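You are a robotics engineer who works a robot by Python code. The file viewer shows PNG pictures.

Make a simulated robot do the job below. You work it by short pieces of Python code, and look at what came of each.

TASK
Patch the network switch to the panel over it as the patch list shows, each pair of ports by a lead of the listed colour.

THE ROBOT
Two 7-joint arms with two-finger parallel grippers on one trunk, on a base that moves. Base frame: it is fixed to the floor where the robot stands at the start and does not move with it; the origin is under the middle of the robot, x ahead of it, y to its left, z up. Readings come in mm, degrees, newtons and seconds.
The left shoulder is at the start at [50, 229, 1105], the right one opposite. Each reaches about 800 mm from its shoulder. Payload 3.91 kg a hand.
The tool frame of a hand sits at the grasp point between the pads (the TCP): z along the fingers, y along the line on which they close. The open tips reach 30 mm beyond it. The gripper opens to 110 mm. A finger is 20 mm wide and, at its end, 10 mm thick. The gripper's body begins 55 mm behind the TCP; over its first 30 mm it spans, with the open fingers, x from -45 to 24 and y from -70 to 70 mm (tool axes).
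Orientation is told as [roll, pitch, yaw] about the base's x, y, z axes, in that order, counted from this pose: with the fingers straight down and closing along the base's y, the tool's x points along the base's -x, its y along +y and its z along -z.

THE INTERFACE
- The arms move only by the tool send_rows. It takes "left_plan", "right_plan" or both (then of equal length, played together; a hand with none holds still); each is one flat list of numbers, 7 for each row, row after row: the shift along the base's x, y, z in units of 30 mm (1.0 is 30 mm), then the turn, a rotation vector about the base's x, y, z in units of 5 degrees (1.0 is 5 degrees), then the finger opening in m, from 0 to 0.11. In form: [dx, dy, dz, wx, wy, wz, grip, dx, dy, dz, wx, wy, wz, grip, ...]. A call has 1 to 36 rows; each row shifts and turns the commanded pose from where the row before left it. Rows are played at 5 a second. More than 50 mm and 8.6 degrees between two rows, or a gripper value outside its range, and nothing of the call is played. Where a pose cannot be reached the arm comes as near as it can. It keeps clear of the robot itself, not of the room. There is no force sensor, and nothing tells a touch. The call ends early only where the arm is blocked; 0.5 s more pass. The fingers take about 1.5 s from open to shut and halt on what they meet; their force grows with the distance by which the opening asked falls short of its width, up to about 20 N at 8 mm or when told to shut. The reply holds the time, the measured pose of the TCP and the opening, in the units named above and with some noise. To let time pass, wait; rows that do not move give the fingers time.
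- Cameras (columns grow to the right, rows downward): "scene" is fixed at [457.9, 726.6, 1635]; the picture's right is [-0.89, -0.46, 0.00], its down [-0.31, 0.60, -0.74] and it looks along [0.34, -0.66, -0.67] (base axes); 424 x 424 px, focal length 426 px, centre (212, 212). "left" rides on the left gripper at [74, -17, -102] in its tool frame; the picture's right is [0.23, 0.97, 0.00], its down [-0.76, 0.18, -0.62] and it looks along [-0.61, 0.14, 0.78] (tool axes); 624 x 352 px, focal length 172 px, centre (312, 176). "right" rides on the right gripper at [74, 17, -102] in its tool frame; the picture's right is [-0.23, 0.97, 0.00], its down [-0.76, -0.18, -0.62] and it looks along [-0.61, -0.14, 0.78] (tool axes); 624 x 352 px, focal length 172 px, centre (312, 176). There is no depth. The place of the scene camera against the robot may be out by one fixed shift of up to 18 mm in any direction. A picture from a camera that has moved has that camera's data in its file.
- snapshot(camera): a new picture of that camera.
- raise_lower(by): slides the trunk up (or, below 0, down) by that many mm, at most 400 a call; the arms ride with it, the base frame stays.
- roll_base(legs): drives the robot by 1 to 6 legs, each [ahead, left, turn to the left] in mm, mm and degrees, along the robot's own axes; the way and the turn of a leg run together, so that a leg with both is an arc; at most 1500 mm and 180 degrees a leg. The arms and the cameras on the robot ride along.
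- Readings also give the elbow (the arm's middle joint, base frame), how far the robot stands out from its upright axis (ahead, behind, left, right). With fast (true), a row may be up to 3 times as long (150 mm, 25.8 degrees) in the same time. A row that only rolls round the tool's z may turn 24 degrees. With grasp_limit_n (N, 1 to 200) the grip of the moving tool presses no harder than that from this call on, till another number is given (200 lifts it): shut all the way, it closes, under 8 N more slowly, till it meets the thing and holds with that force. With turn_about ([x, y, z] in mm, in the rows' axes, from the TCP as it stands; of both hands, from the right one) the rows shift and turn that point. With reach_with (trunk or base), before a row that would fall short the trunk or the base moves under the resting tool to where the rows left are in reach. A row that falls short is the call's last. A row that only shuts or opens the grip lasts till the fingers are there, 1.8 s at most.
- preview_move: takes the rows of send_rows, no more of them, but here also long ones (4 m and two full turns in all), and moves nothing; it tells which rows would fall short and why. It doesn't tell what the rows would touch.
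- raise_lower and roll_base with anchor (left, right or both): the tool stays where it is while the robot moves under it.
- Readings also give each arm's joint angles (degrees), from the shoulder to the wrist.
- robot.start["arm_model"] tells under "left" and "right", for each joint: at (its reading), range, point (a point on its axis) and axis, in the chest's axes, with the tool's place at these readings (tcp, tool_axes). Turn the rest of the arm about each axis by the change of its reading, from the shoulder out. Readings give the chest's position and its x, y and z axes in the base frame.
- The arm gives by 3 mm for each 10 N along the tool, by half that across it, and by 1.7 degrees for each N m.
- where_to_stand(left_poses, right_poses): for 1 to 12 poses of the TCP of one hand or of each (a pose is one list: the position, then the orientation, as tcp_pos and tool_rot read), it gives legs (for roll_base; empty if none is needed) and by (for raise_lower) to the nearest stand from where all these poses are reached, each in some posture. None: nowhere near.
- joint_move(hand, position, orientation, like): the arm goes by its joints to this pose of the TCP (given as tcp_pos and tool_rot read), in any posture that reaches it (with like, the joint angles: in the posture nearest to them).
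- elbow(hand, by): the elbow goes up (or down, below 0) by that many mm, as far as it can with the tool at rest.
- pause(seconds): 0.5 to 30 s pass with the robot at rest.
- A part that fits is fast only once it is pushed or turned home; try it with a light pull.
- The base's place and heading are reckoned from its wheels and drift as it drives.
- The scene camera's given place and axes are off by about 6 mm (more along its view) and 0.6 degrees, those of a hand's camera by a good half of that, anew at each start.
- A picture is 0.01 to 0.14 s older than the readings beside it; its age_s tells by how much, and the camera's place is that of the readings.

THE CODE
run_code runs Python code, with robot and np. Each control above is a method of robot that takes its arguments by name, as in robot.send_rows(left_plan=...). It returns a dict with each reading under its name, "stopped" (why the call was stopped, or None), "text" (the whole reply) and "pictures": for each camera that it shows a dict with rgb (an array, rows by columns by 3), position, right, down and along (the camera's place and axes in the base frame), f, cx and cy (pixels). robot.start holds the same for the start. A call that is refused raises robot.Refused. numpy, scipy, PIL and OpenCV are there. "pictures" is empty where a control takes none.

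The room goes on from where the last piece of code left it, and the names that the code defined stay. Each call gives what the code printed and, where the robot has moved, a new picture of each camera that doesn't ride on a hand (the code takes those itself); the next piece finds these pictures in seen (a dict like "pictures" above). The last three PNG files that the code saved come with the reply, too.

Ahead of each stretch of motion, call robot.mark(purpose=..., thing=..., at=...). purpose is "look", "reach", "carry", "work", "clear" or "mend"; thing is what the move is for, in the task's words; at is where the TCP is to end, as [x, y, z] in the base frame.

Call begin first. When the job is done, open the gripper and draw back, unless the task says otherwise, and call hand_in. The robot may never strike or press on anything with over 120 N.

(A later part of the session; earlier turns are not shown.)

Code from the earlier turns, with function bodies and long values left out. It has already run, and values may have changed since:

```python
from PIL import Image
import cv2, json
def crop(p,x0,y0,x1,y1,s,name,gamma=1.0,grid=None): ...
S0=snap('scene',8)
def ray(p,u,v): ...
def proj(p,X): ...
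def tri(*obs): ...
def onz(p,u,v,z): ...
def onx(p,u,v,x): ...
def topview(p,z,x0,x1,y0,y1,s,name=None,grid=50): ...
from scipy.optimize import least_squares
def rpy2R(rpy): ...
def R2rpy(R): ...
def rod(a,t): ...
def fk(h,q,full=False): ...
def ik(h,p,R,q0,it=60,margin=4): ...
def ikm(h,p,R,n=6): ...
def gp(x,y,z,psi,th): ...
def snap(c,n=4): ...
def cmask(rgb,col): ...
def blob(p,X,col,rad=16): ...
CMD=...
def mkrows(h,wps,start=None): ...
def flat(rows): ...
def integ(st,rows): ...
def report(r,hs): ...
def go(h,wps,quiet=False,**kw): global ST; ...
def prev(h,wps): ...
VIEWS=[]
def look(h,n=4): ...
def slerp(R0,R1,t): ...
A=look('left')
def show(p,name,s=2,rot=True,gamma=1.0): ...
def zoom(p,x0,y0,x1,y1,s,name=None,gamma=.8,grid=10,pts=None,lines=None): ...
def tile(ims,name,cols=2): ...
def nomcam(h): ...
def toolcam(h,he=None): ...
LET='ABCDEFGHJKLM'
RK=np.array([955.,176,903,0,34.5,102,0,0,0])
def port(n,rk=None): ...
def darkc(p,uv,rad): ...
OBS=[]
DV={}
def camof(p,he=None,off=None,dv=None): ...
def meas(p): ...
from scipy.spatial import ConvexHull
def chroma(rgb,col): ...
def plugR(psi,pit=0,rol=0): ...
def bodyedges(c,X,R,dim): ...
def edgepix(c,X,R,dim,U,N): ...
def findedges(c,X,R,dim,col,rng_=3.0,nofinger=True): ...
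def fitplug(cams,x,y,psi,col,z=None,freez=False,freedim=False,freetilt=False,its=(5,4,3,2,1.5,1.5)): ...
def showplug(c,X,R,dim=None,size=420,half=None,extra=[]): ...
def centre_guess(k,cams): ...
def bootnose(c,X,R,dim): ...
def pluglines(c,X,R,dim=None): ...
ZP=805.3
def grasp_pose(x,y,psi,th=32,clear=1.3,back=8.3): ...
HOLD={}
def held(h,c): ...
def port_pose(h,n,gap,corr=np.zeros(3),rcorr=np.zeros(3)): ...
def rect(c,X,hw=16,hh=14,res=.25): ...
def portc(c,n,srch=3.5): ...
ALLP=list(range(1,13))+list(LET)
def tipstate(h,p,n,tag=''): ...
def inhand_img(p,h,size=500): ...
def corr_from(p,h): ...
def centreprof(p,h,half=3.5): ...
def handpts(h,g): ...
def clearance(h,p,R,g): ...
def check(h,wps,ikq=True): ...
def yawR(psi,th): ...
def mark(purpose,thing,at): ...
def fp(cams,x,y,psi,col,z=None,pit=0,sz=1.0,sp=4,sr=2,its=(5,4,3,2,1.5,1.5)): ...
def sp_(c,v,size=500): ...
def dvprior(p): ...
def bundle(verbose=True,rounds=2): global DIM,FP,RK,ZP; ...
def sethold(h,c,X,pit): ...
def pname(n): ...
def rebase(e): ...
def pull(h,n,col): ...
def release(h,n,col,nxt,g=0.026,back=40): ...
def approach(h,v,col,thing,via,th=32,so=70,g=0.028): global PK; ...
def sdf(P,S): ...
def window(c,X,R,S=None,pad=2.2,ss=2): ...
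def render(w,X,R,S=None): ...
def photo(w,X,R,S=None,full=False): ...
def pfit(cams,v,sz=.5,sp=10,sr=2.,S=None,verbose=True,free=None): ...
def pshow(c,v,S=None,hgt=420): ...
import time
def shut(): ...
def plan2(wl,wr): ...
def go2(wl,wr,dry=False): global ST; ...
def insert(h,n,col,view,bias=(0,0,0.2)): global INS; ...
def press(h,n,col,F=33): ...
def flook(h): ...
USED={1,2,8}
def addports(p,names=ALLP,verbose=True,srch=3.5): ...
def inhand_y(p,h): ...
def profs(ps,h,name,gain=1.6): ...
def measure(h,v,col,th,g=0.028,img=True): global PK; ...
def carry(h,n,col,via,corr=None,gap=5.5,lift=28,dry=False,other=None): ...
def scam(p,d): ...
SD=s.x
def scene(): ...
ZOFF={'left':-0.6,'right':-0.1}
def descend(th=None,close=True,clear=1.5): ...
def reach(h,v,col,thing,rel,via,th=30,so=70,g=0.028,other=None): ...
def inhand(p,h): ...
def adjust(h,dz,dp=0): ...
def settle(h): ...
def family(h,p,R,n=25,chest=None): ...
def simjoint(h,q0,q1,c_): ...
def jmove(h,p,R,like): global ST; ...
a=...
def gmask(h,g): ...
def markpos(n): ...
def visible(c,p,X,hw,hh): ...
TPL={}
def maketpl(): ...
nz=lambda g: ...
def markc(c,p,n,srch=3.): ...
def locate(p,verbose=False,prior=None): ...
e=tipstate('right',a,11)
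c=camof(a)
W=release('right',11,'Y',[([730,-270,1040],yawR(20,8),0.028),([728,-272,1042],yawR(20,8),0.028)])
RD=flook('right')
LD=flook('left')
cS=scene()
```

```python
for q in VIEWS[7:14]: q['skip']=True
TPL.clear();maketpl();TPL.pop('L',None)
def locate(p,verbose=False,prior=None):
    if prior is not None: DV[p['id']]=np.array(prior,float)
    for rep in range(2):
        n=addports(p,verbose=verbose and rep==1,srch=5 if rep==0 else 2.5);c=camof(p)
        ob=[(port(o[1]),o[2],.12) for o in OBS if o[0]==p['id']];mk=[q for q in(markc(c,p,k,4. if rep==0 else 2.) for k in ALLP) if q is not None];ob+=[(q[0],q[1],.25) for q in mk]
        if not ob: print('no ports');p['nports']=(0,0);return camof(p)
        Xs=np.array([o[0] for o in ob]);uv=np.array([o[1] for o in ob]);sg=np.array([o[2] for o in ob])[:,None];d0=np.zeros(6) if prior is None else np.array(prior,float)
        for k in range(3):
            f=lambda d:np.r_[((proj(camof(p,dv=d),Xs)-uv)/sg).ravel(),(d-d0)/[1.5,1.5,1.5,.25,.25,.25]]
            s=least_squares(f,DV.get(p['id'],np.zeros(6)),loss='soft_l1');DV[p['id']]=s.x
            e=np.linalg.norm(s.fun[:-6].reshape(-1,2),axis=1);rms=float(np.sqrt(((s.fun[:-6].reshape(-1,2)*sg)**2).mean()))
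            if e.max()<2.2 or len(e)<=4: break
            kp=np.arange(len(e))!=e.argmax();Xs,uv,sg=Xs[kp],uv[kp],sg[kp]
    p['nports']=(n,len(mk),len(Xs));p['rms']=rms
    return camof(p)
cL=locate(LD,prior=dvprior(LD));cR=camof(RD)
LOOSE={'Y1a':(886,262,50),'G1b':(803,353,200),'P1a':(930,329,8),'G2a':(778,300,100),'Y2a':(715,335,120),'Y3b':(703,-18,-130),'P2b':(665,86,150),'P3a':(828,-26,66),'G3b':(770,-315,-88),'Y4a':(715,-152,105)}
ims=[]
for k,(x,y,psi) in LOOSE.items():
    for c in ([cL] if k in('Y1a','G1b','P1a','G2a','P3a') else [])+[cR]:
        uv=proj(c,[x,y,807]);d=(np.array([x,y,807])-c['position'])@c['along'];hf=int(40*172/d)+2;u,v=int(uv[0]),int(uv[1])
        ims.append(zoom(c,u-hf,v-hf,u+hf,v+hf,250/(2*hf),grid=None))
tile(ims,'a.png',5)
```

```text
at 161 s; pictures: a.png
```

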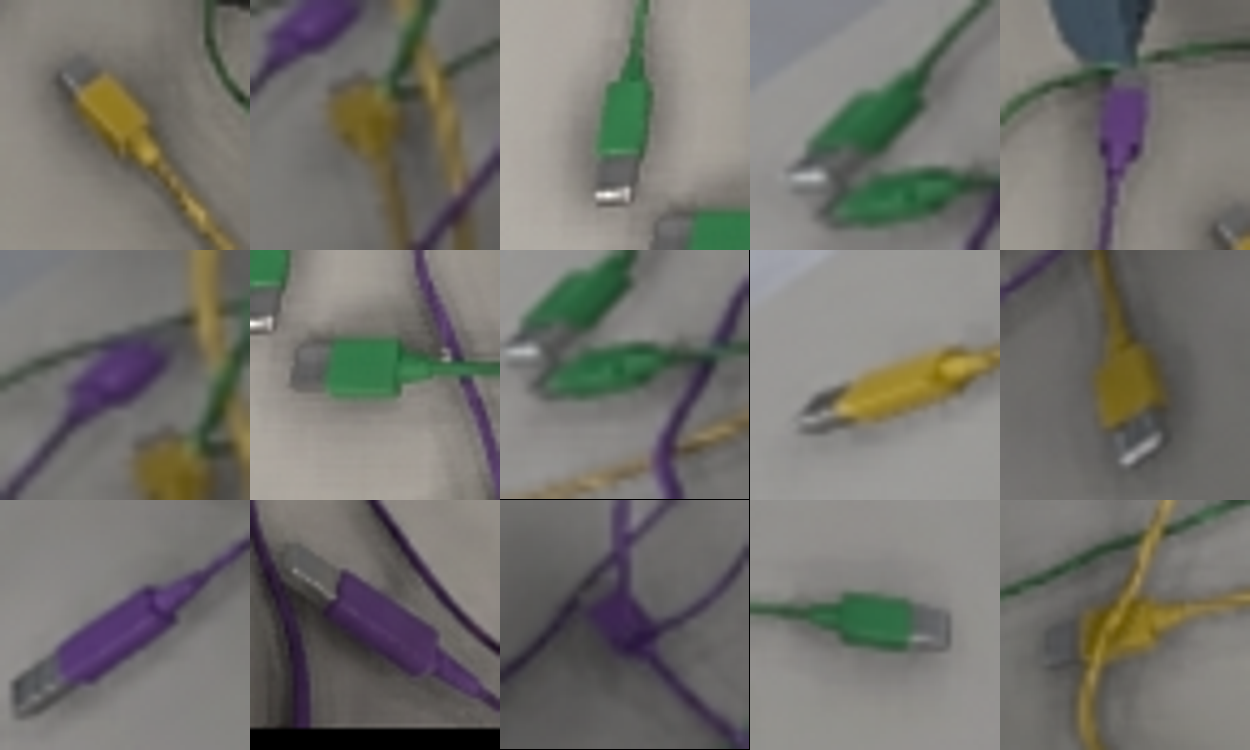

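```python
def zrest(pit,rol):
    t=np.radians(pit);r=np.radians(rol);q=1.8
    return ZP-5.7+((14-2*q)*abs(np.sin(r))+(11.4-2*q)*abs(np.cos(r)))/2+q+11*abs(np.sin(t))+11*max(0,np.sin(t)-.11-.08*abs(np.sin(2*r)))
def rfit(cams,v,sz=.3,sp=6,reps=2,its=3,verbose=False,sr=200):
    v=np.array(v,float);r0=v[5]
    for rep in range(reps):
        ws=[window(c,v[:3],plugR(*v[3:])) for c in cams]
        def res(v): return np.concatenate([photo(w,v[:3],plugR(*v[3:]))*.25 for w in ws]+[[(v[2]-zrest(v[4],v[5]))/sz,v[4]/sp,(v[5]-r0)/sr]])
        st=np.array([.3,.3,.3,1.2,1.2,3])
        for it in range(its):
            r=res(v);J=np.stack([(res(v+st*e)-res(v-st*e))/2 for e in np.eye(6)],1);wt=1/np.sqrt(1+(r/.5)**2);wt[-3:]=1
            d=-np.linalg.solve((J*wt[:,None]).T@J+1e-3*np.eye(6),(J*wt[:,None]).T@r);v=v+np.clip(d*1.4,-4,4)*st
            if np.abs(d).max()<.15:break
    return v
def mfit(cams,v,rolls=(0,45,90,-45),verbose=True,sz=.3):
    out=[]
    for r in rolls:
        w=np.array(v,float);z=zrest(w[4],r);d=w[:3]-cams[0]['position'];w[:3]+=d*(z-w[2])/d[2];w[5]=r
        out.append(rfit(cams,w,sz=sz))
    m=np.mean([w[:3] for w in out],0);ws=[window(c,m,plugR(out[0][3],out[0][4],45)) for c in cams]
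    sc=[float(np.sqrt(np.mean(np.concatenate([np.minimum(photo(q,w[:3],plugR(*w[3:]))**2,9) for q in ws])))) for w in out]
    o=np.argsort(sc)
    if verbose: print(out[o[0]].round(1),'| roll,score:',[(int(round(out[i][5])),round(sc[i],2)) for i in o])
    return out[o[0]]
t0=time.time();LV={};ims=[]
for k,cams in {'Y1a':[cL],'G1b':[cL],'P1a':[cL],'G2a':[cL],'Y2a':[cR],'Y3b':[cR],'P2b':[cR],'P3a':[cL],'G3b':[cR]}.items():
    x,y,psi=LOOSE[k];w=fp(cams,x,y,psi,k[0],sz=.3,its=(7,6,5,4,3,2));w[4]=1;print(k,end=' ');LV[k]=mfit(cams,w);ims.append(pshow(cams[0],LV[k],hgt=170))
print(time.time()-t0);tile(ims,'a.png',2)
```

```text
plug [889.4 265.3 806.4  52.7   0.4  -1.2] n 23 rms 0.24
Y1a [888.5 265.9 807.1  55.5  -2.2  -4.1] | roll,score: [(-4, 1.01), (-26, 1.13), (80, 1.13), (48, 1.13)]
plug [803.1 352.6 806.3 201.2  -0.   -1.4] n 24 rms 0.16
G1b [802.9 352.1 806.7 200.4  -0.9  -2.9] | roll,score: [(-3, 0.87), (96, 0.92), (50, 0.99), (-32, 1.02)]
plug [931.3 329.7 806.4  10.2   0.5   0.3] n 19 rms 0.17
P1a [930.4 329.8 806.4  11.4   0.3  -0.6] | roll,score: [(-1, 0.8), (86, 0.88), (23, 0.92), (-47, 0.98)]
plug [779.1 303.6 806.7 104.5   2.2   2.3] n 32 rms 0.12
G2a [779.1 303.5 806.8 103.5   2.3  -1.1] | roll,score: [(-1, 0.94), (-26, 0.98), (95, 1.0), (49, 1.03)]
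plug [711.4 313.5 807.8 112.9   7.3   0.7] n 31 rms 0.22
Y2a [711.7 314.  806.8 120.4   1.9   3.9] | roll,score: [(4, 1.13), (-46, 1.24), (101, 1.3), (42, 1.3)]
plug [ 698.3  -24.   806.3 -132.1   -0.    -1.4] n 18 rms 0.19
Y3b [ 698.1  -25.1  807.8 -131.2   -4.2   -7.5] | roll,score: [(-7, 1.0), (87, 1.16), (36, 1.19), (-30, 1.2)]
plug [661.5  85.2 806.7 141.1   2.2   1.8] n 41 rms 0.23
P2b [661.5  83.6 808.3 145.3  -1.   25.4] | roll,score: [(25, 0.9), (1, 0.91), (-46, 0.98), (79, 1.1)]
plug [828.6 -29.2 806.3  61.   -0.2  -0.3] n 39 rms 0.08
P3a [827.9 -26.7 808.   55.1   7.2  -5.3] | roll,score: [(-5, 0.85), (-46, 0.96), (26, 0.97), (82, 0.99)]
plug [ 770.3 -316.9  806.3  -91.    -0.     4.9] n 23 rms 0.2
G3b [ 769.6 -317.3  807.1  -90.9    0.4    9.6] | roll,score: [(10, 0.67), (-43, 0.71), (91, 0.72), (28, 0.72)]
77.1925163269043
at 161 s; pictures: a.png
```

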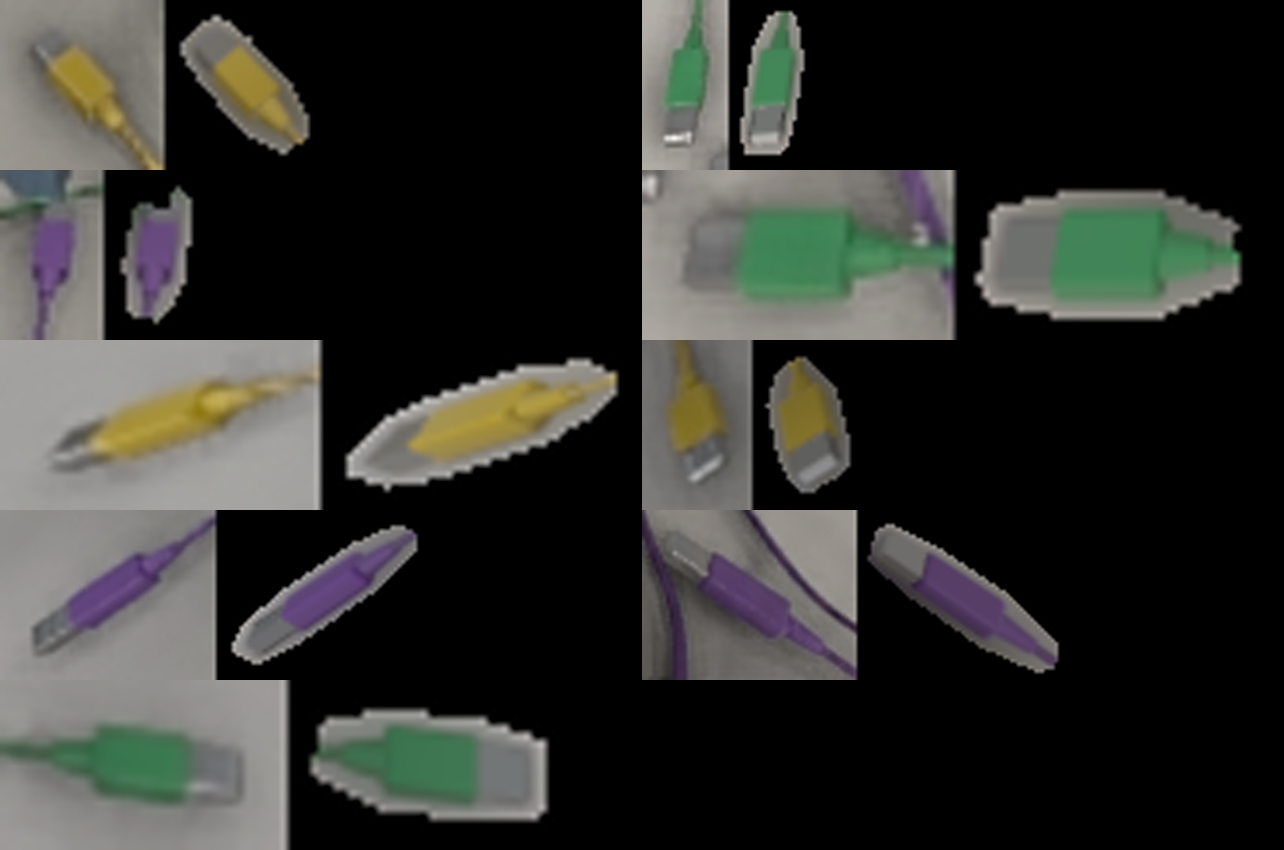

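```python
v=reach('right',[828,-28,806,58],'P','purple lead of switch port 12, plug for panel port L',None,[([770,-130,985],yawR(48,24),0.028)],th=28,so=80)
zoom(PK['pre'],275,85,365,155,11,'a.png',gamma=.6);
```

```text
every row is in reach [ 59.  59.   2.  68. 179.]
right t 163.6 tcp [800.2 -72.2 904.4] rot [0.1, -27.9, 57.8] err [-0.1  0.1  0.7] [-0.   0.1 -0.2] w 28.3 q [85.5, 48.2, -91.9, 120.7, 76.9, -60.1, 17.2] elb [644.8, -426.9, 1090.6] chest [374.9, 18.5, 1107.6]  
plug [828.5 -26.5 806.5  54.5   1.    5.1] n 27 rms 0.17
at 164 s; pictures: scene, b.png, a.png
```

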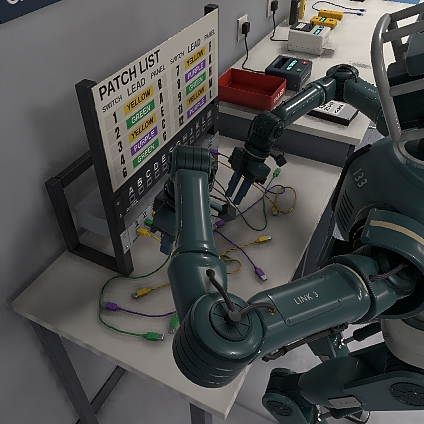

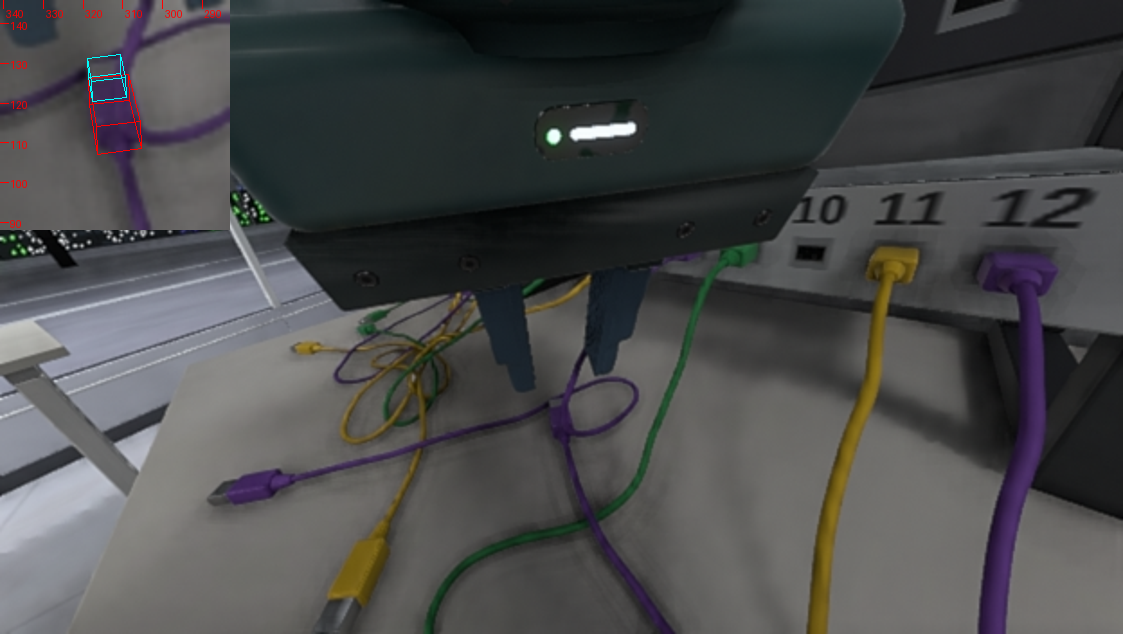

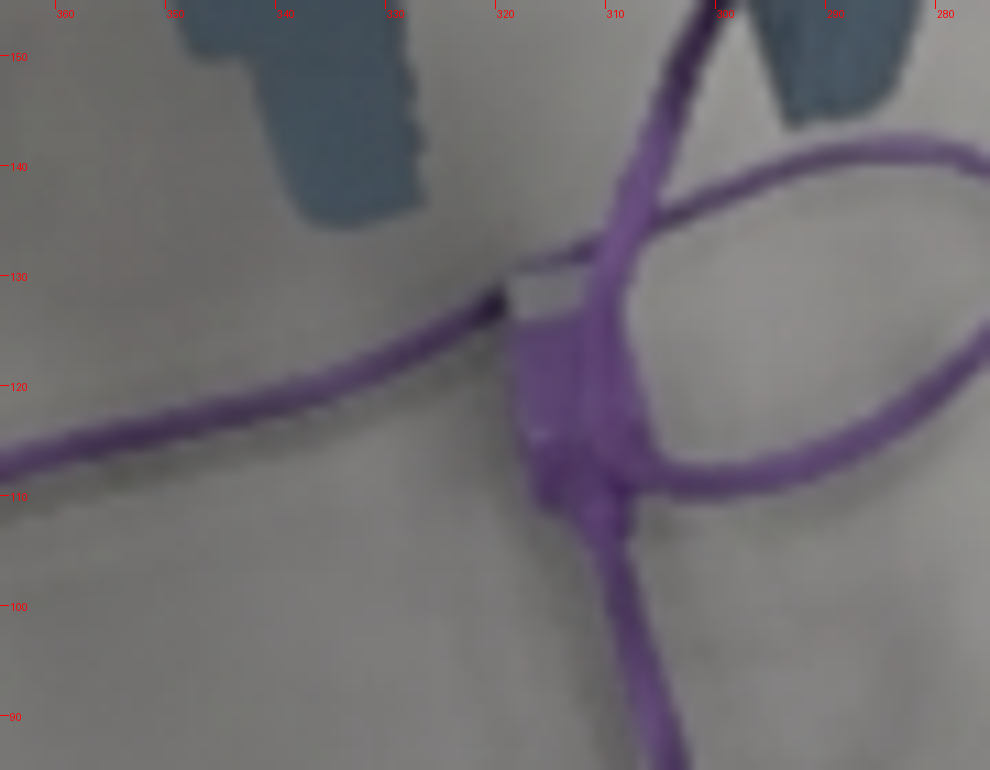

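```python
def up2px(P,s=2): return np.array([[624-x/s,352-y/s] for x,y in P])
def dense(P,n=12): P=np.array(P,float);return np.concatenate([np.linspace(a,b,n,endpoint=False) for a,b in zip(P[:-1],P[1:])])
LP=up2px([(1085,485),(1110,525),(1130,560),(1150,597),(1165,630),(1170,665),(1150,688),(1110,690),(1060,665),(1030,628),(1010,600),(975,565),(945,555),(940,580),(955,640),(963,690)])
RP=dense([(297,165),(301,155),(305,141),(309.5,130),(310,120),(308,113.5),(300,111.3),(290,113),(280,120),(271,129),(270,137),(283,141.5),(305,135),(320,127.5),(360,112)])
cP=camof(PK['pre'])
for q in LP:
    c_=[(tri((cL,*q),(cP,*r))) for r in RP];e=np.array([x[1][0] for x in c_]);ks_=[i for i in range(1,len(e)-1) if e[i]<=e[i-1] and e[i]<=e[i+1] and e[i]<1.5 and 797<c_[i][0][2]<920]
    print([c_[i][0].round(0).tolist() for i in ks_][:3])
print(grasp_pose(828.5,-26.5,55,28)[0])
```

```text
[]
[]
[]
[]
[]
[[818.0, -62.0, 876.0], [828.0, -88.0, 855.0], [823.0, -74.0, 866.0]]
[[810.0, -60.0, 859.0], [817.0, -79.0, 843.0], [810.0, -60.0, 859.0]]
[[811.0, -54.0, 842.0], [815.0, -65.0, 832.0], [808.0, -47.0, 848.0]]
[[822.0, -42.0, 832.0], [828.0, -57.0, 817.0], [828.0, -57.0, 817.0]]
[[838.0, -32.0, 836.0], [851.0, -58.0, 810.0], [840.0, -36.0, 832.0]]
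[[852.0, -25.0, 840.0], [870.0, -56.0, 808.0], [860.0, -38.0, 827.0]]
[[872.0, -12.0, 841.0], [895.0, -46.0, 805.0], [894.0, -44.0, 807.0]]
[[881.0, -2.0, 830.0], [902.0, -29.0, 798.0]]
[[869.0, -2.0, 813.0], [874.0, -10.0, 803.0]]
[[831.0, -0.0, 804.0]]
[[800.0, 10.0, 805.0]]
[820.04718496 -38.57187095 833.0892491 ]
at 164 s; pictures: none, as the robot has not moved
```

```python
def down(v,dpsi=0,th=None,vertical=False,clear=1.5,top=55):
    h=PK['h'];th=th or PK['th'];PK['th']=th
    pg,Rg=grasp_pose(v[0],v[1],v[3]+dpsi,th=th,clear=clear+max(0,v[2]-808.5));pg=pg-DV[PK['pre']['id']][:3]*.6-(np.array([1,.3,-1.9]) if h=='left' else np.array([0,-.3,0]))*.4
    g=PK['g'];u=np.array([0,0,1.]) if vertical else -Rg[:,2]
    W=([(pg+u*top,Rg,g,25,6)] if vertical else [])+[(pg+u*14,Rg,g,24),(pg+u*3,Rg,g,11),(pg,Rg,g,3)]
    st=CMD[h];cl=[]
    for r in mkrows(h,W)[0]: st=integ(st,[r]);cl.append(clearance(h,*st))
    cl=np.min(cl,0);print(cl.round(0))
    if cl[1]<9: return
    r=go(h,W);a=flook(h);DV[a['id']]=.7*DV[a['id']]+.3*DV[PK['pre']['id']];PK.update(at=a,v1=np.array(v));c=camof(a)
    zoom(a,262,105,372,195,7,'a.png',gamma=.65,lines=pluglines(c,v[:3],plugR(*v[3:])));return a
v=PK['v'].copy();v[:2]=(v[:2]+LV['P3a'][:2])/2;v[3]=55;v[5]=0
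a=down(v,dpsi=-18,vertical=True,top=66)
```

```text
[ 76.  76.   2.  67. 281.]
right t 165.6 tcp [815.5 -35.6 834.6] rot [0.2, -28.0, 37.0] err [-0.6  0.2  1.8] [0.1 0.1 0.1] w 28.2 q [78.5, 36.5, -96.7, 116.0, 54.2, -62.7, 50.7] elb [678.1, -381.0, 1049.7] chest [375.3, 17.0, 1104.4]
at 166 s; pictures: scene, a.png
```

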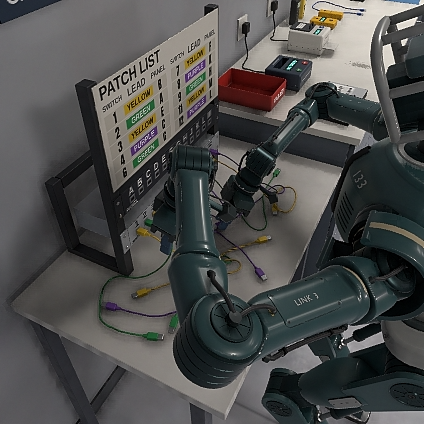

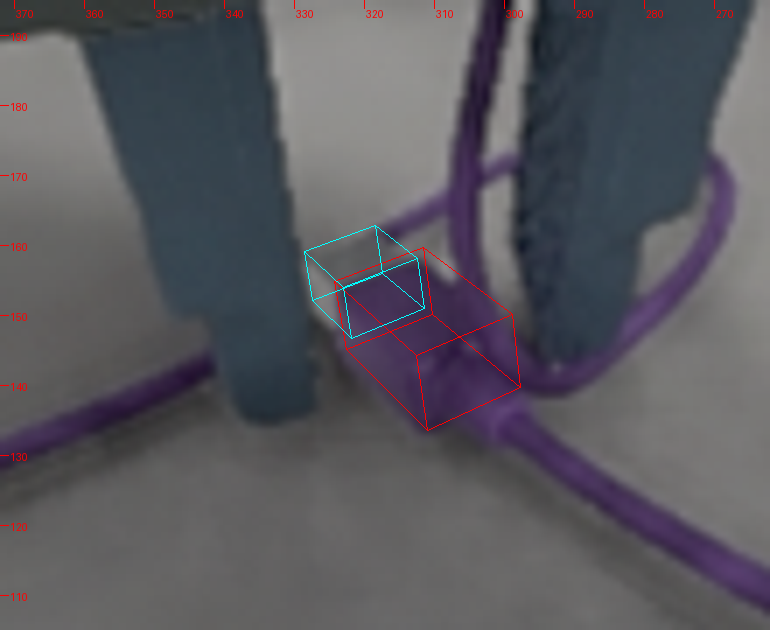

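```python
cA_=camof(a)
AP=dense([(301.5,195),(304,180),(306,168),(305,155),(302,146),(295,140),(288,141.5),(280,150),(272,160),(268,168),(271,173)])
LPd=dense(LP,10);RPd=RP
def pd(P,q): return np.linalg.norm(P-q,axis=1).min()
for q in AP[::10]:
    o,d=ray(cA_,*q);ts=np.arange(100,300,.5);Q=o+ts[:,None]*d;ok_=Q[:,2]>799
    e=np.array([[pd(LPd,u),pd(RPd,w)] for u,w in zip(proj(cL,Q[ok_]),proj(cP,Q[ok_]))]);i=np.linalg.norm(e,axis=1).argmin();X=Q[ok_][i]
    print(q.round(0),X.round(0),e[i].round(1),'tool',(cA_['tR'].T@(X-cA_['tp'])).round(0))
L2=flook('left');locate(L2,prior=dvprior(L2));uv=proj(camof(L2),[828,-27,806]).astype(int);zoom(L2,max(0,uv[0]-75),0,uv[0]+45,90,8,'a.png',gamma=.6);show(a,'b.png',1.7)
```

```text
[302. 195.] [855. -29. 843.] [4.  2.9] tool [-35. -19.   8.]
[304. 182.] [841. -32. 836.] [0.5 0.7] tool [-20. -13.   8.]
[305. 172.] [827. -36. 833.] [1.2 1.1] tool [-6. -7.  4.]
[306. 162.] [818. -39. 829.] [4.1 3.5] tool [ 4. -5.  5.]
[304. 152.] [817. -40. 821.] [8.2 4. ] tool [ 9. -5. 10.]
[301. 145.] [816. -43. 815.] [10.7  4.1] tool [14. -6. 15.]
[295. 140.] [818. -47. 810.] [11.1  6.4] tool [ 17. -10.  19.]
[289. 141.] [821. -51. 810.] [8.6 5.5] tool [ 17. -15.  19.]
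[283. 147.] [825. -55. 814.] [3.5 2.4] tool [ 15. -21.  16.]
[276. 155.] [821. -62. 824.] [0.1 0.3] tool [ 16. -25.   3.]
[271. 163.] [860. -57. 809.] [0.2 0.7] tool [ -7. -44.  32.]
[268. 169.] [881. -54. 805.] [0.1 0.2] tool [-21. -54.  44.]
at 166 s; pictures: a.png, b.png
```

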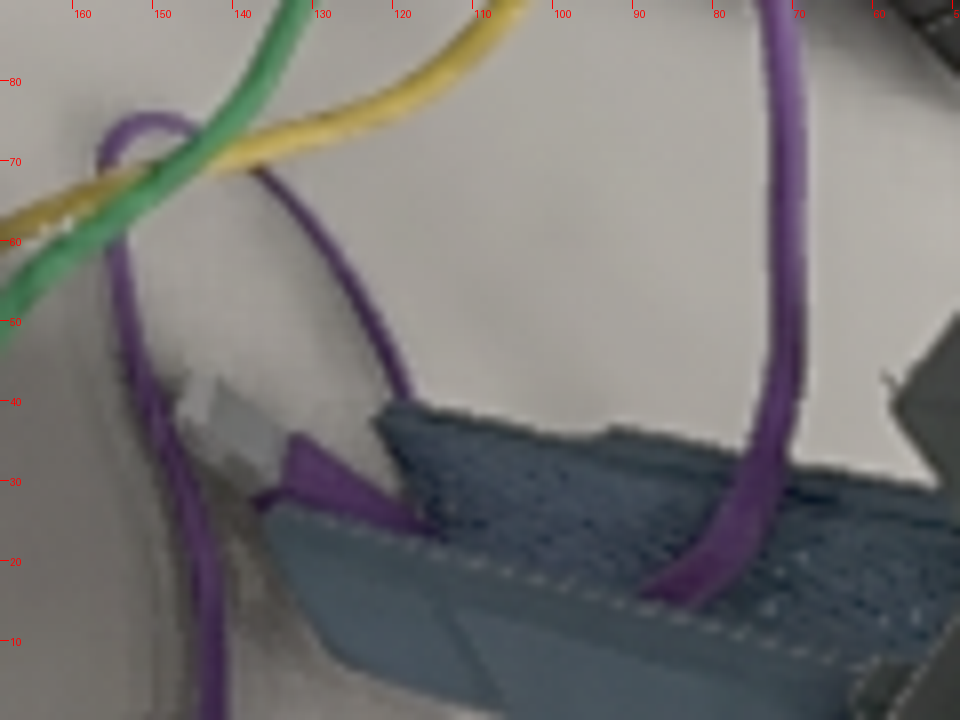

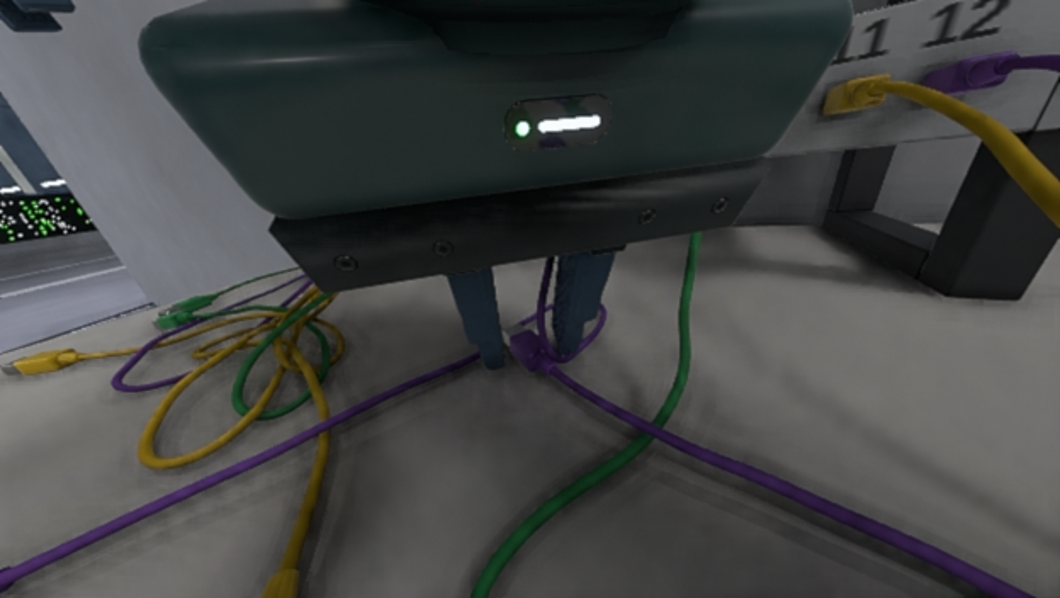

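```python
pg,Rg,_=CMD['right'];pg=pg+[0,0,-.8]
mark('mend','purple plug for panel port L, clear of the other lead',pg)
W=[(pg+[-14,-12,50],Rg,0.028,25),([797,-42,925],Rg,0.028,25),([803,-2,915],Rg,0.028,25),([812,2,852],Rg,0.028,25),(pg+[0,2,17],Rg,0.028,14),(pg+[0,0,3],Rg,0.028,8),(pg,Rg,0.028,3)]
go('right',W)
a=flook('right');PK['at']=a;c=camof(a)
zoom(a,262,105,372,195,7,'a.png',gamma=.65,lines=pluglines(c,v[:3],plugR(*v[3:])))
L2=flook('left');zoom(L2,30,0,170,90,6,'b.png',gamma=.6);
```

```text
right t 169.1 tcp [816.3 -34.8 832.2] rot [0.2, -27.9, 36.8] err [0.2 1.  0.2] [ 0.1  0.2 -0.1] w 27.9 q [78.6, 36.4, -97.3, 115.7, 54.1, -62.2, 50.8] elb [681.6, -381.1, 1049.8] chest [375.5, 17.0, 1104.8]
at 169 s; pictures: scene, a.png, b.png
```

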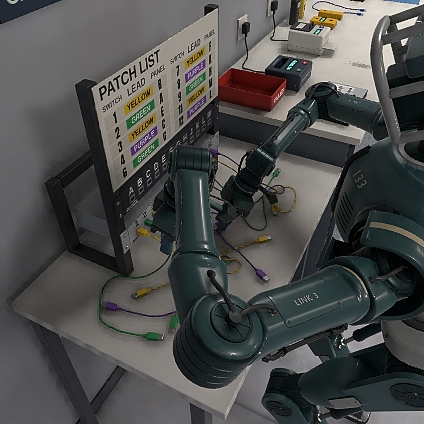

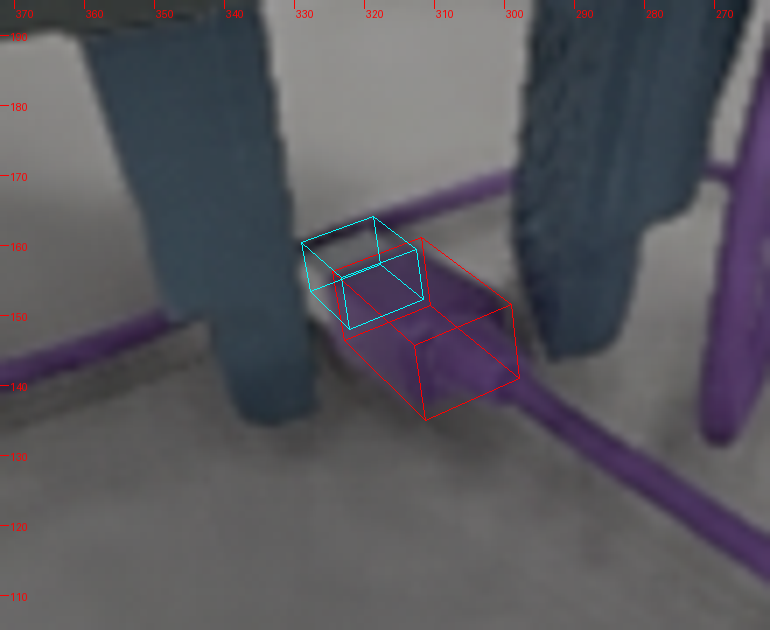

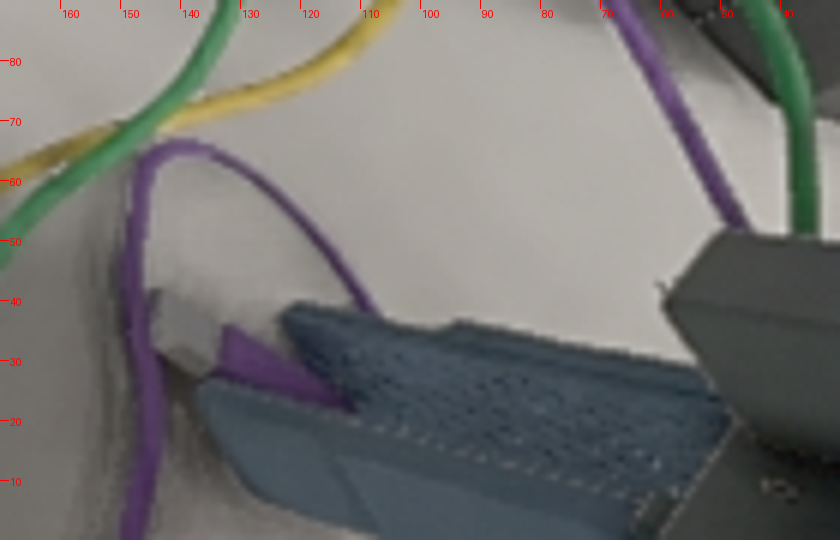

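```python
def holdfit(p,pit=0,f0=None,extra=None):
    """plug squeezed square between the pads while it rests on the table: find its place along its axis and its tilt"""
    h=p['cam'];c=camof(p);rp=R2rpy(c['tR']);psi=rp[2];d=np.array([np.cos(np.radians(psi)),np.sin(np.radians(psi)),0]);l=np.array([-d[1],d[0],0])
    if f0 is None: f0=(PK['v1'][:3]-c['tp'])@d
    def pose(x):
        X=c['tp']+d*x[0];X[2]=zrest(x[1],0)+ZOFF[h]*0;X=X+l*(x[2]-(X-c['tp'])@c['tR'][:,1]);return X,plugR(psi,x[1])
    x=np.array([f0,pit,-.35 if h=='left' else 0.]);y0=x[2];st=np.array([.4,1,.2])
    for rep in range(2):
        w=window(c,*pose(x),pad=1.5);f=lambda x:np.r_[photo(w,*pose(x))*.25,(x[2]-y0)/.3,x[1]/10]
        for it in range(4):
            r=f(x);J=np.stack([(f(x+st*e)-f(x-st*e))/2 for e in np.eye(3)],1);wt=1/np.sqrt(1+(r/.5)**2)
            dd=-np.linalg.solve((J*wt[:,None]).T@J+1e-3*np.eye(3),(J*wt[:,None]).T@r);x=x+np.clip(dd*1.3,-4,4)*st
            if np.abs(dd).max()<.12:break
    X,Rr=pose(x);ry=X-c['position'];print('holdfit',x.round(2),'from',round(f0,1));sethold(h,c,X+ry*ZOFF[h]/ry[2],x[1])
    return np.r_[X,psi,x[1],0]
def grip(pit=0):
    ok=shut();p=PK['shut'];DV[p['id']]=.55*dvprior(p)+.3*dvprior(PK['at'])+.15*DV[PK['pre']['id']]
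    w=holdfit(p,pit);pshow(camof(p),w,hgt=260).save('a.png');return ok
ok=grip()
```

```text
width 14.1
holdfit [14.55  6.4  -0.02] from 13.7
hold [-1.16 -0.04 29.27] th 34.2
at 170 s; pictures: scene, a.png
```

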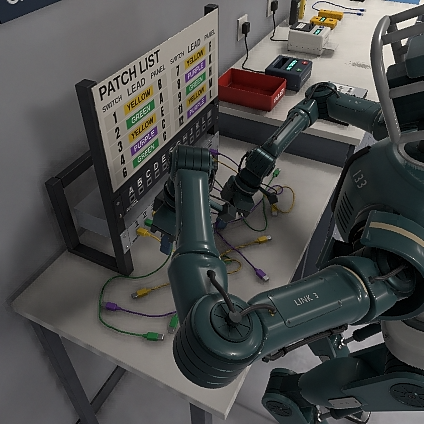

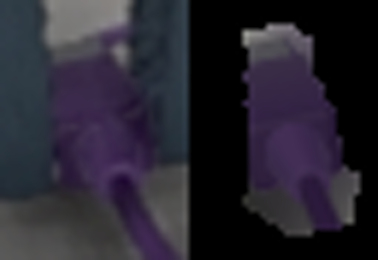

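```python
th=HOLD['right']['th']
via=[([790,-50,935],yawR(32,th),0,26),([795,-125,1025],yawR(12,th),0,30)]
a=carry('right','L','P',via,corr=np.array([0,.4,0]))
if a is not None: ok=settle('right');tipstate('right',a,'L')
```

```text
every row is in reach [ 22.  41.  15.  81. 244.]
right t 173.7 tcp [ 898.  -162.8 1032.4] rot [0.2, -34.3, -0.5] err [-0.7  1.6 -0. ] [ 0.2 -0.1 -0.3] w 14.1 q [97.7, 47.0, -83.9, 111.2, 68.2, -84.0, 64.7] elb [650.3, -423.9, 1141.0] chest [375.1, 18.6, 1106.6]  
pre tip-port [-5.72  1.3  -0.02] ang [ 0.22  0.11 -0.27] dv [-0.17  1.71  0.06  0.22  0.11 -0.14] n (9, 14, 20) rms 0.15
in hand: shut [ 0.04 -0.39  0.3 ] port [ 0.21 -0.35  0.03]
 tip-port [-5.72  1.3   0.21] ang [ 0.22 -0.15 -0.27] dv [-0.17  1.71  0.06  0.22  0.11 -0.14] n (9, 14, 20) rms 0.15
at 174 s; pictures: scene, b.png, c.png
```

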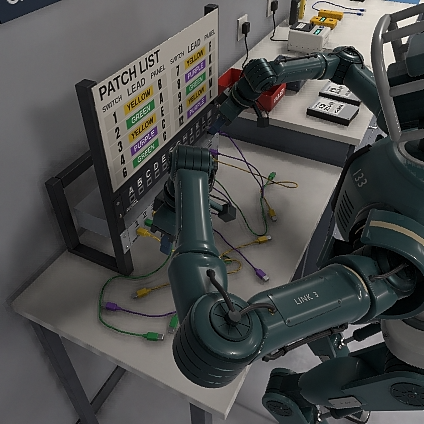

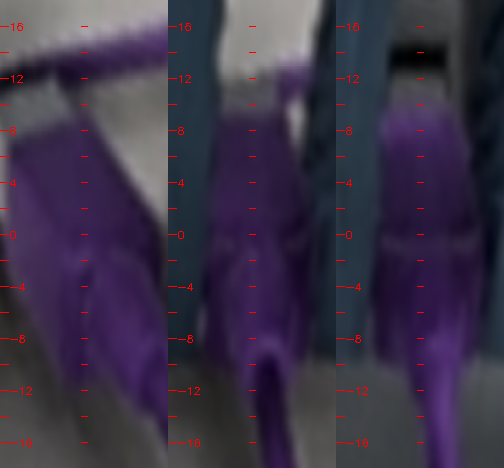

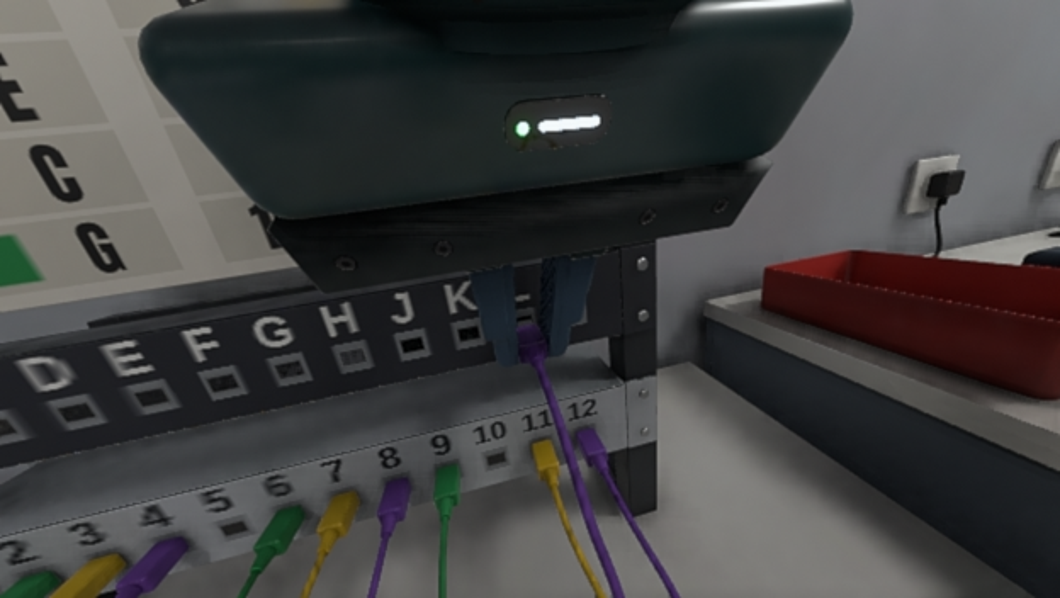

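```python
ok=insert('right','L','P',a,bias=(0,0,0.2))
profs(INS['views'],'right','a.png')
cS=scene();topview(cS,808,580,1000,-450,150,1.7,'b.png')
# the list, read square-on from the earlier pictures
def faceview(c,y0,y1,z0,z1,s,x=946.):
    Y,Z=np.meshgrid(np.arange(y1,y0,-1/s),np.arange(z1,z0,-1/s));uv=proj(c,np.stack([Y*0+x,Y,Z],-1)).astype(np.float32)-.5
    return cv2.remap(c['rgb'],uv[...,0],uv[...,1],cv2.INTER_CUBIC)
Image.fromarray(np.hstack([faceview(scam(S0,SD),-260,240,1040,1310,1.3),faceview(camof(A),-260,0,1040,1310,1.3)])).save('c.png')
```

```text
fed tip-port [ 5.95 -0.28  0.22] ang [ 0.21  0.23 -0.09] dv [-0.67  1.37  0.77  0.21  0.23  0.04] n (9, 15, 21) rms 0.17
home tip-port [12.41 -0.26  0.13] ang [ 0.19  0.53 -0.09] dv [-6.18  1.63  2.2   0.19  0.53  0.04] n (8, 14, 19) rms 0.19
force about 31 N
pull tip-port [12.42 -0.25  0.24] ang [ 0.25  0.1  -0.11] dv [ 1.45  1.61 -0.36  0.25  0.1   0.02] n (8, 14, 19) rms 0.18
HOLDS -0.0 t 177.2 w 14.1
at 177 s; pictures: scene, a.png, b.png, c.png
```

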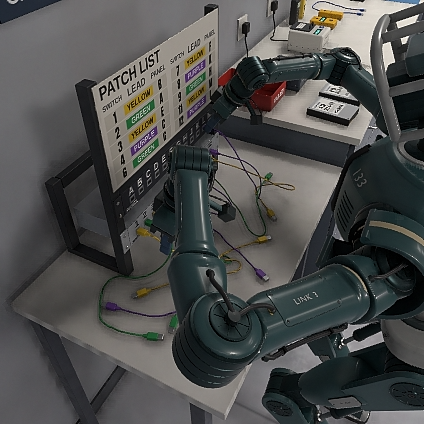

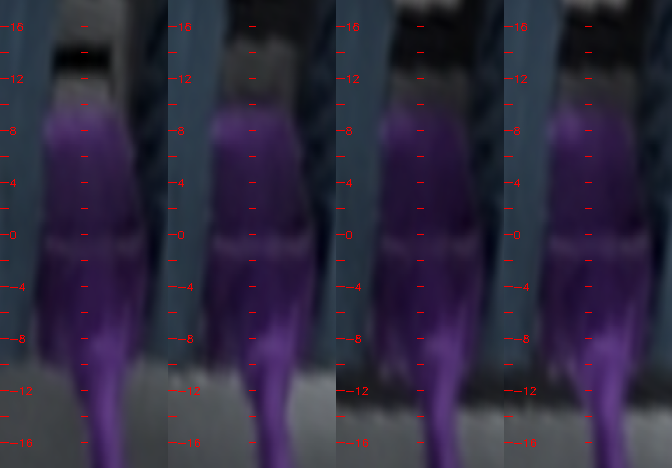

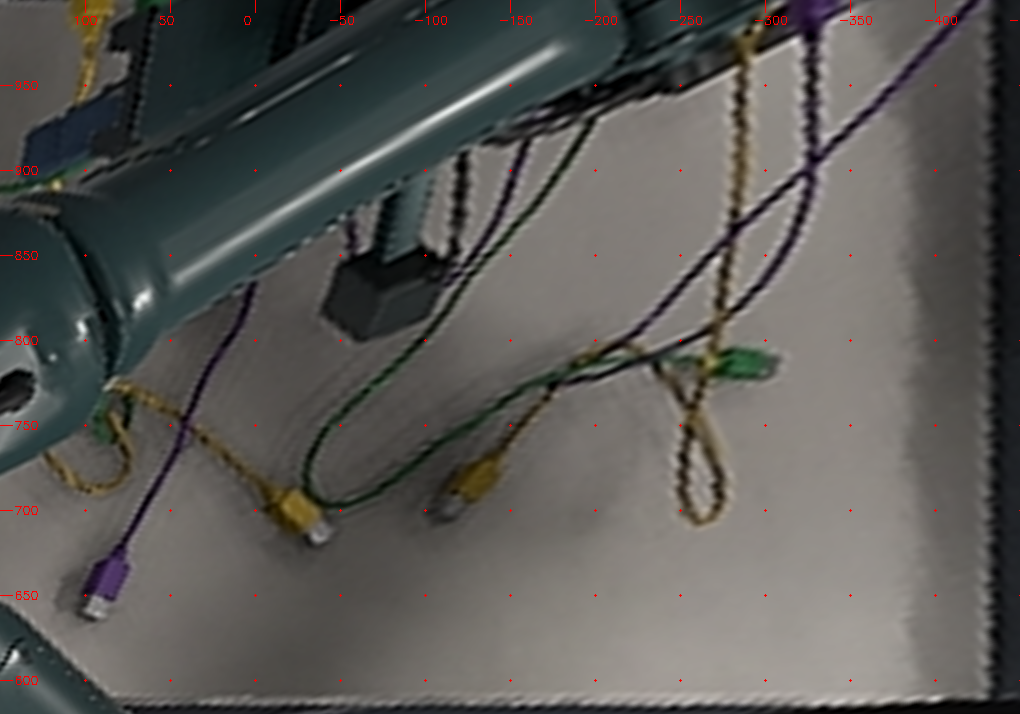

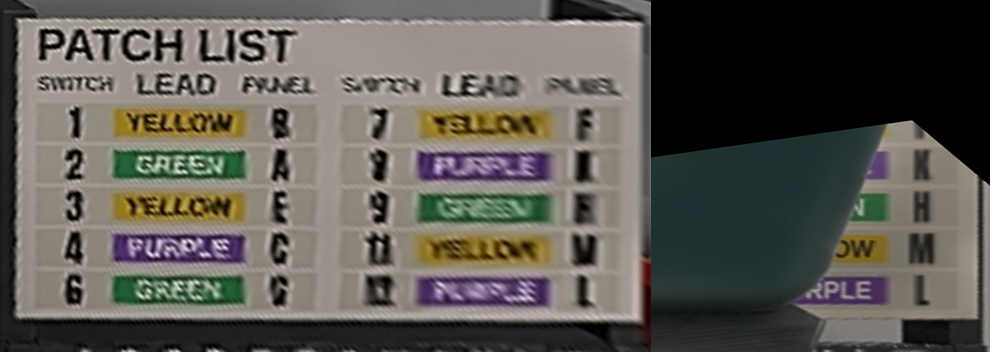

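```python
USED.add('L')
W=release('right','L','P',[([760,-250,1075],yawR(30,12),0.028),([758,-252,1075],yawR(30,12),0.028)])
mark('clear','purple plug in panel port L',W[-1][0])
go('right',W)
RE=flook('right');zoom(RE,190,0,500,200,4,'a.png',gamma=.7,grid=20);cS=scene();crop(cS,190,110,330,260,7,'b.png',gamma=.8,grid=10);
```

```text
right t 180.3 tcp [ 757.2 -252.3 1075.1] rot [0.1, -12.2, 30.0] err [-0.8 -0.3  0.1] [ 0.2 -0.1  0. ] w 28.2 q [106.3, 68.3, -76.3, 119.5, 105.3, -100.4, 24.4] elb [550.7, -491.9, 1144.6] chest [375.0, 18.2, 1104.3]
at 180 s; pictures: scene, a.png, b.png
```

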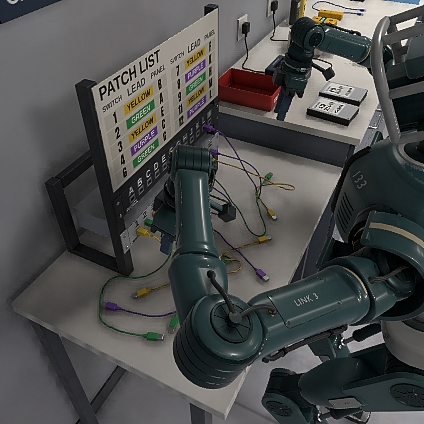

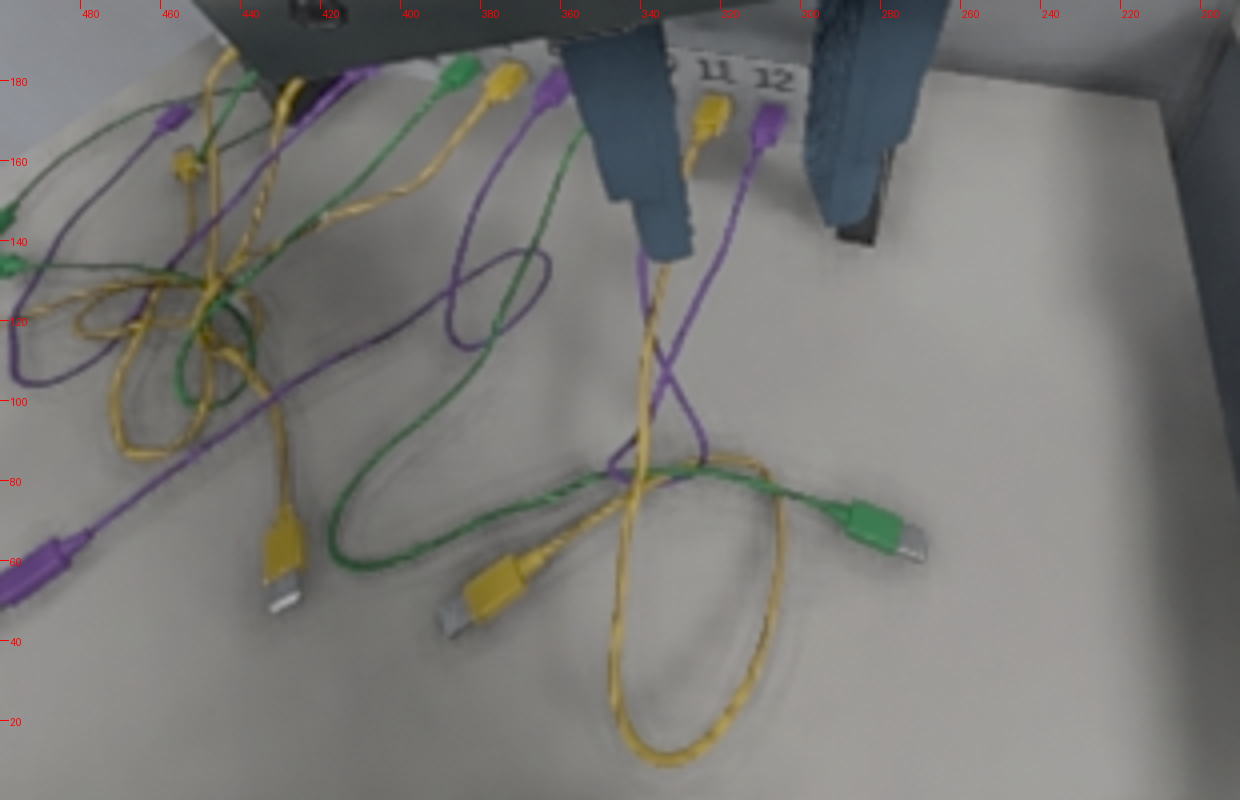

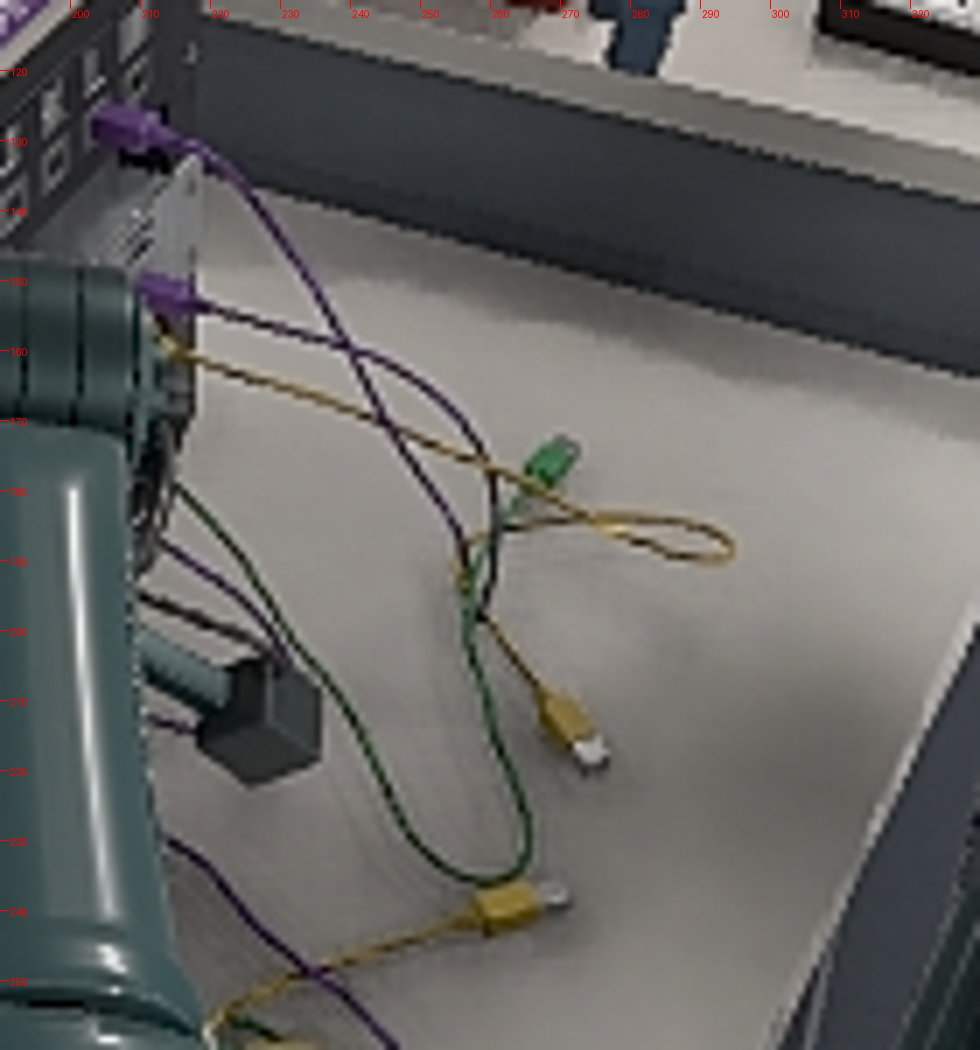

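```python
cR=locate(RE,prior=dvprior(RE));print(RE['nports'])
for k,(r_,s_) in {'Y4a':((376,53),(270.5,213)),'G3b':((281.5,68),(268.3,176)),'Yloop':((333,10),(294.3,188.5)),'Ploop':((337,80),(258,197.5))}.items(): print(k,tri((cR,*r_),(cS,*s_)))
def curve3(c1,P1,c2,P2):
    P2=dense(P2,15);out=[]
    for q in P1:
        c_=[tri((c1,*q),(c2,*r)) for r in P2];e=np.array([x[1][0] if 799<x[0][2]<1020 else 99 for x in c_]);out.append((c_[e.argmin()][0].round(0).tolist(),e.min()))
    return out
sc=lambda P,x0=190,y0=110,s=7:[(x0+x/s,y0+y/s) for x,y in P]
rc=lambda P,x1=500,y1=200,s=4:[(x1-x/s,y1-y/s) for x,y in P]
print('Y11',curve3(cS,sc([(200,360),(350,415),(480,462),(590,520),(680,552)]),cR,rc([(692,160),(660,290),(642,400),(638,490),(620,600),(617,700),(640,750),(670,762)])))
print('P12',curve3(cS,sc([(250,320),(380,357),(460,415),(493,490),(492,570)]),cR,rc([(757,150),(720,255),(690,320),(660,390),(635,440),(610,465)])))
print('PL',curve3(cS,sc([(330,310),(390,425),(440,505),(465,555)]),cR,rc([(645,200),(643,260),(648,320),(668,375),(700,435),(705,462)])))
w=np.r_[tri((cR,376,53),(cS,270.5,213))[0],140,10,0];w=rfit([cR,cS],w,sz=3,sp=20);print('Y4a',w.round(1));LV['Y4a']=w
w=np.r_[tri((cR,281.5,68),(cS,268.3,176))[0],-90,10,0];w=rfit([cR,cS],w,sz=3,sp=20);print('G3b',w.round(1));LV['G3b']=w
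tile([pshow(c,LV[k],hgt=150) for k in('Y4a','G3b') for c in(cR,cS)],'a.png')
```

```text
no ports
(0, 0)
Y4a (array([ 717.7, -129.8,  808. ]), [0.8, 0.8])
G3b (array([ 787. , -286.4,  808.7]), [0.1, 0.1])
Yloop (array([ 685.9, -229.9,  836.3]), [0.1, 0.1])
Ploop (array([ 777.6, -178.7,  806.6]), [0.7, 0.7])
Y11 [([900.0, -165.0, 907.0], np.float64(0.0)), ([837.0, -173.0, 894.0], np.float64(0.6)), ([783.0, -184.0, 881.0], np.float64(0.3)), ([736.0, -195.0, 859.0], np.float64(0.5)), ([701.0, -206.0, 848.0], np.float64(0.3))]
P12 [([893.0, -198.0, 908.0], np.float64(0.1)), ([835.0, -199.0, 907.0], np.float64(0.2)), ([796.0, -194.0, 894.0], np.float64(0.2)), ([776.0, -184.0, 869.0], np.float64(0.0)), ([768.0, -168.0, 841.0], np.float64(0.5))]
PL [([843.0, -170.0, 943.0], np.float64(3.0)), ([818.0, -173.0, 896.0], np.float64(0.3)), ([801.0, -191.0, 847.0], np.float64(0.1)), ([792.0, -202.0, 815.0], np.float64(0.2))]
Y4a [ 717.  -130.2  808.2  141.5    3.6  -12.3]
G3b [ 787.3 -286.3  808.3  -92.8    7.8    7.8]
at 180 s; pictures: a.png
```

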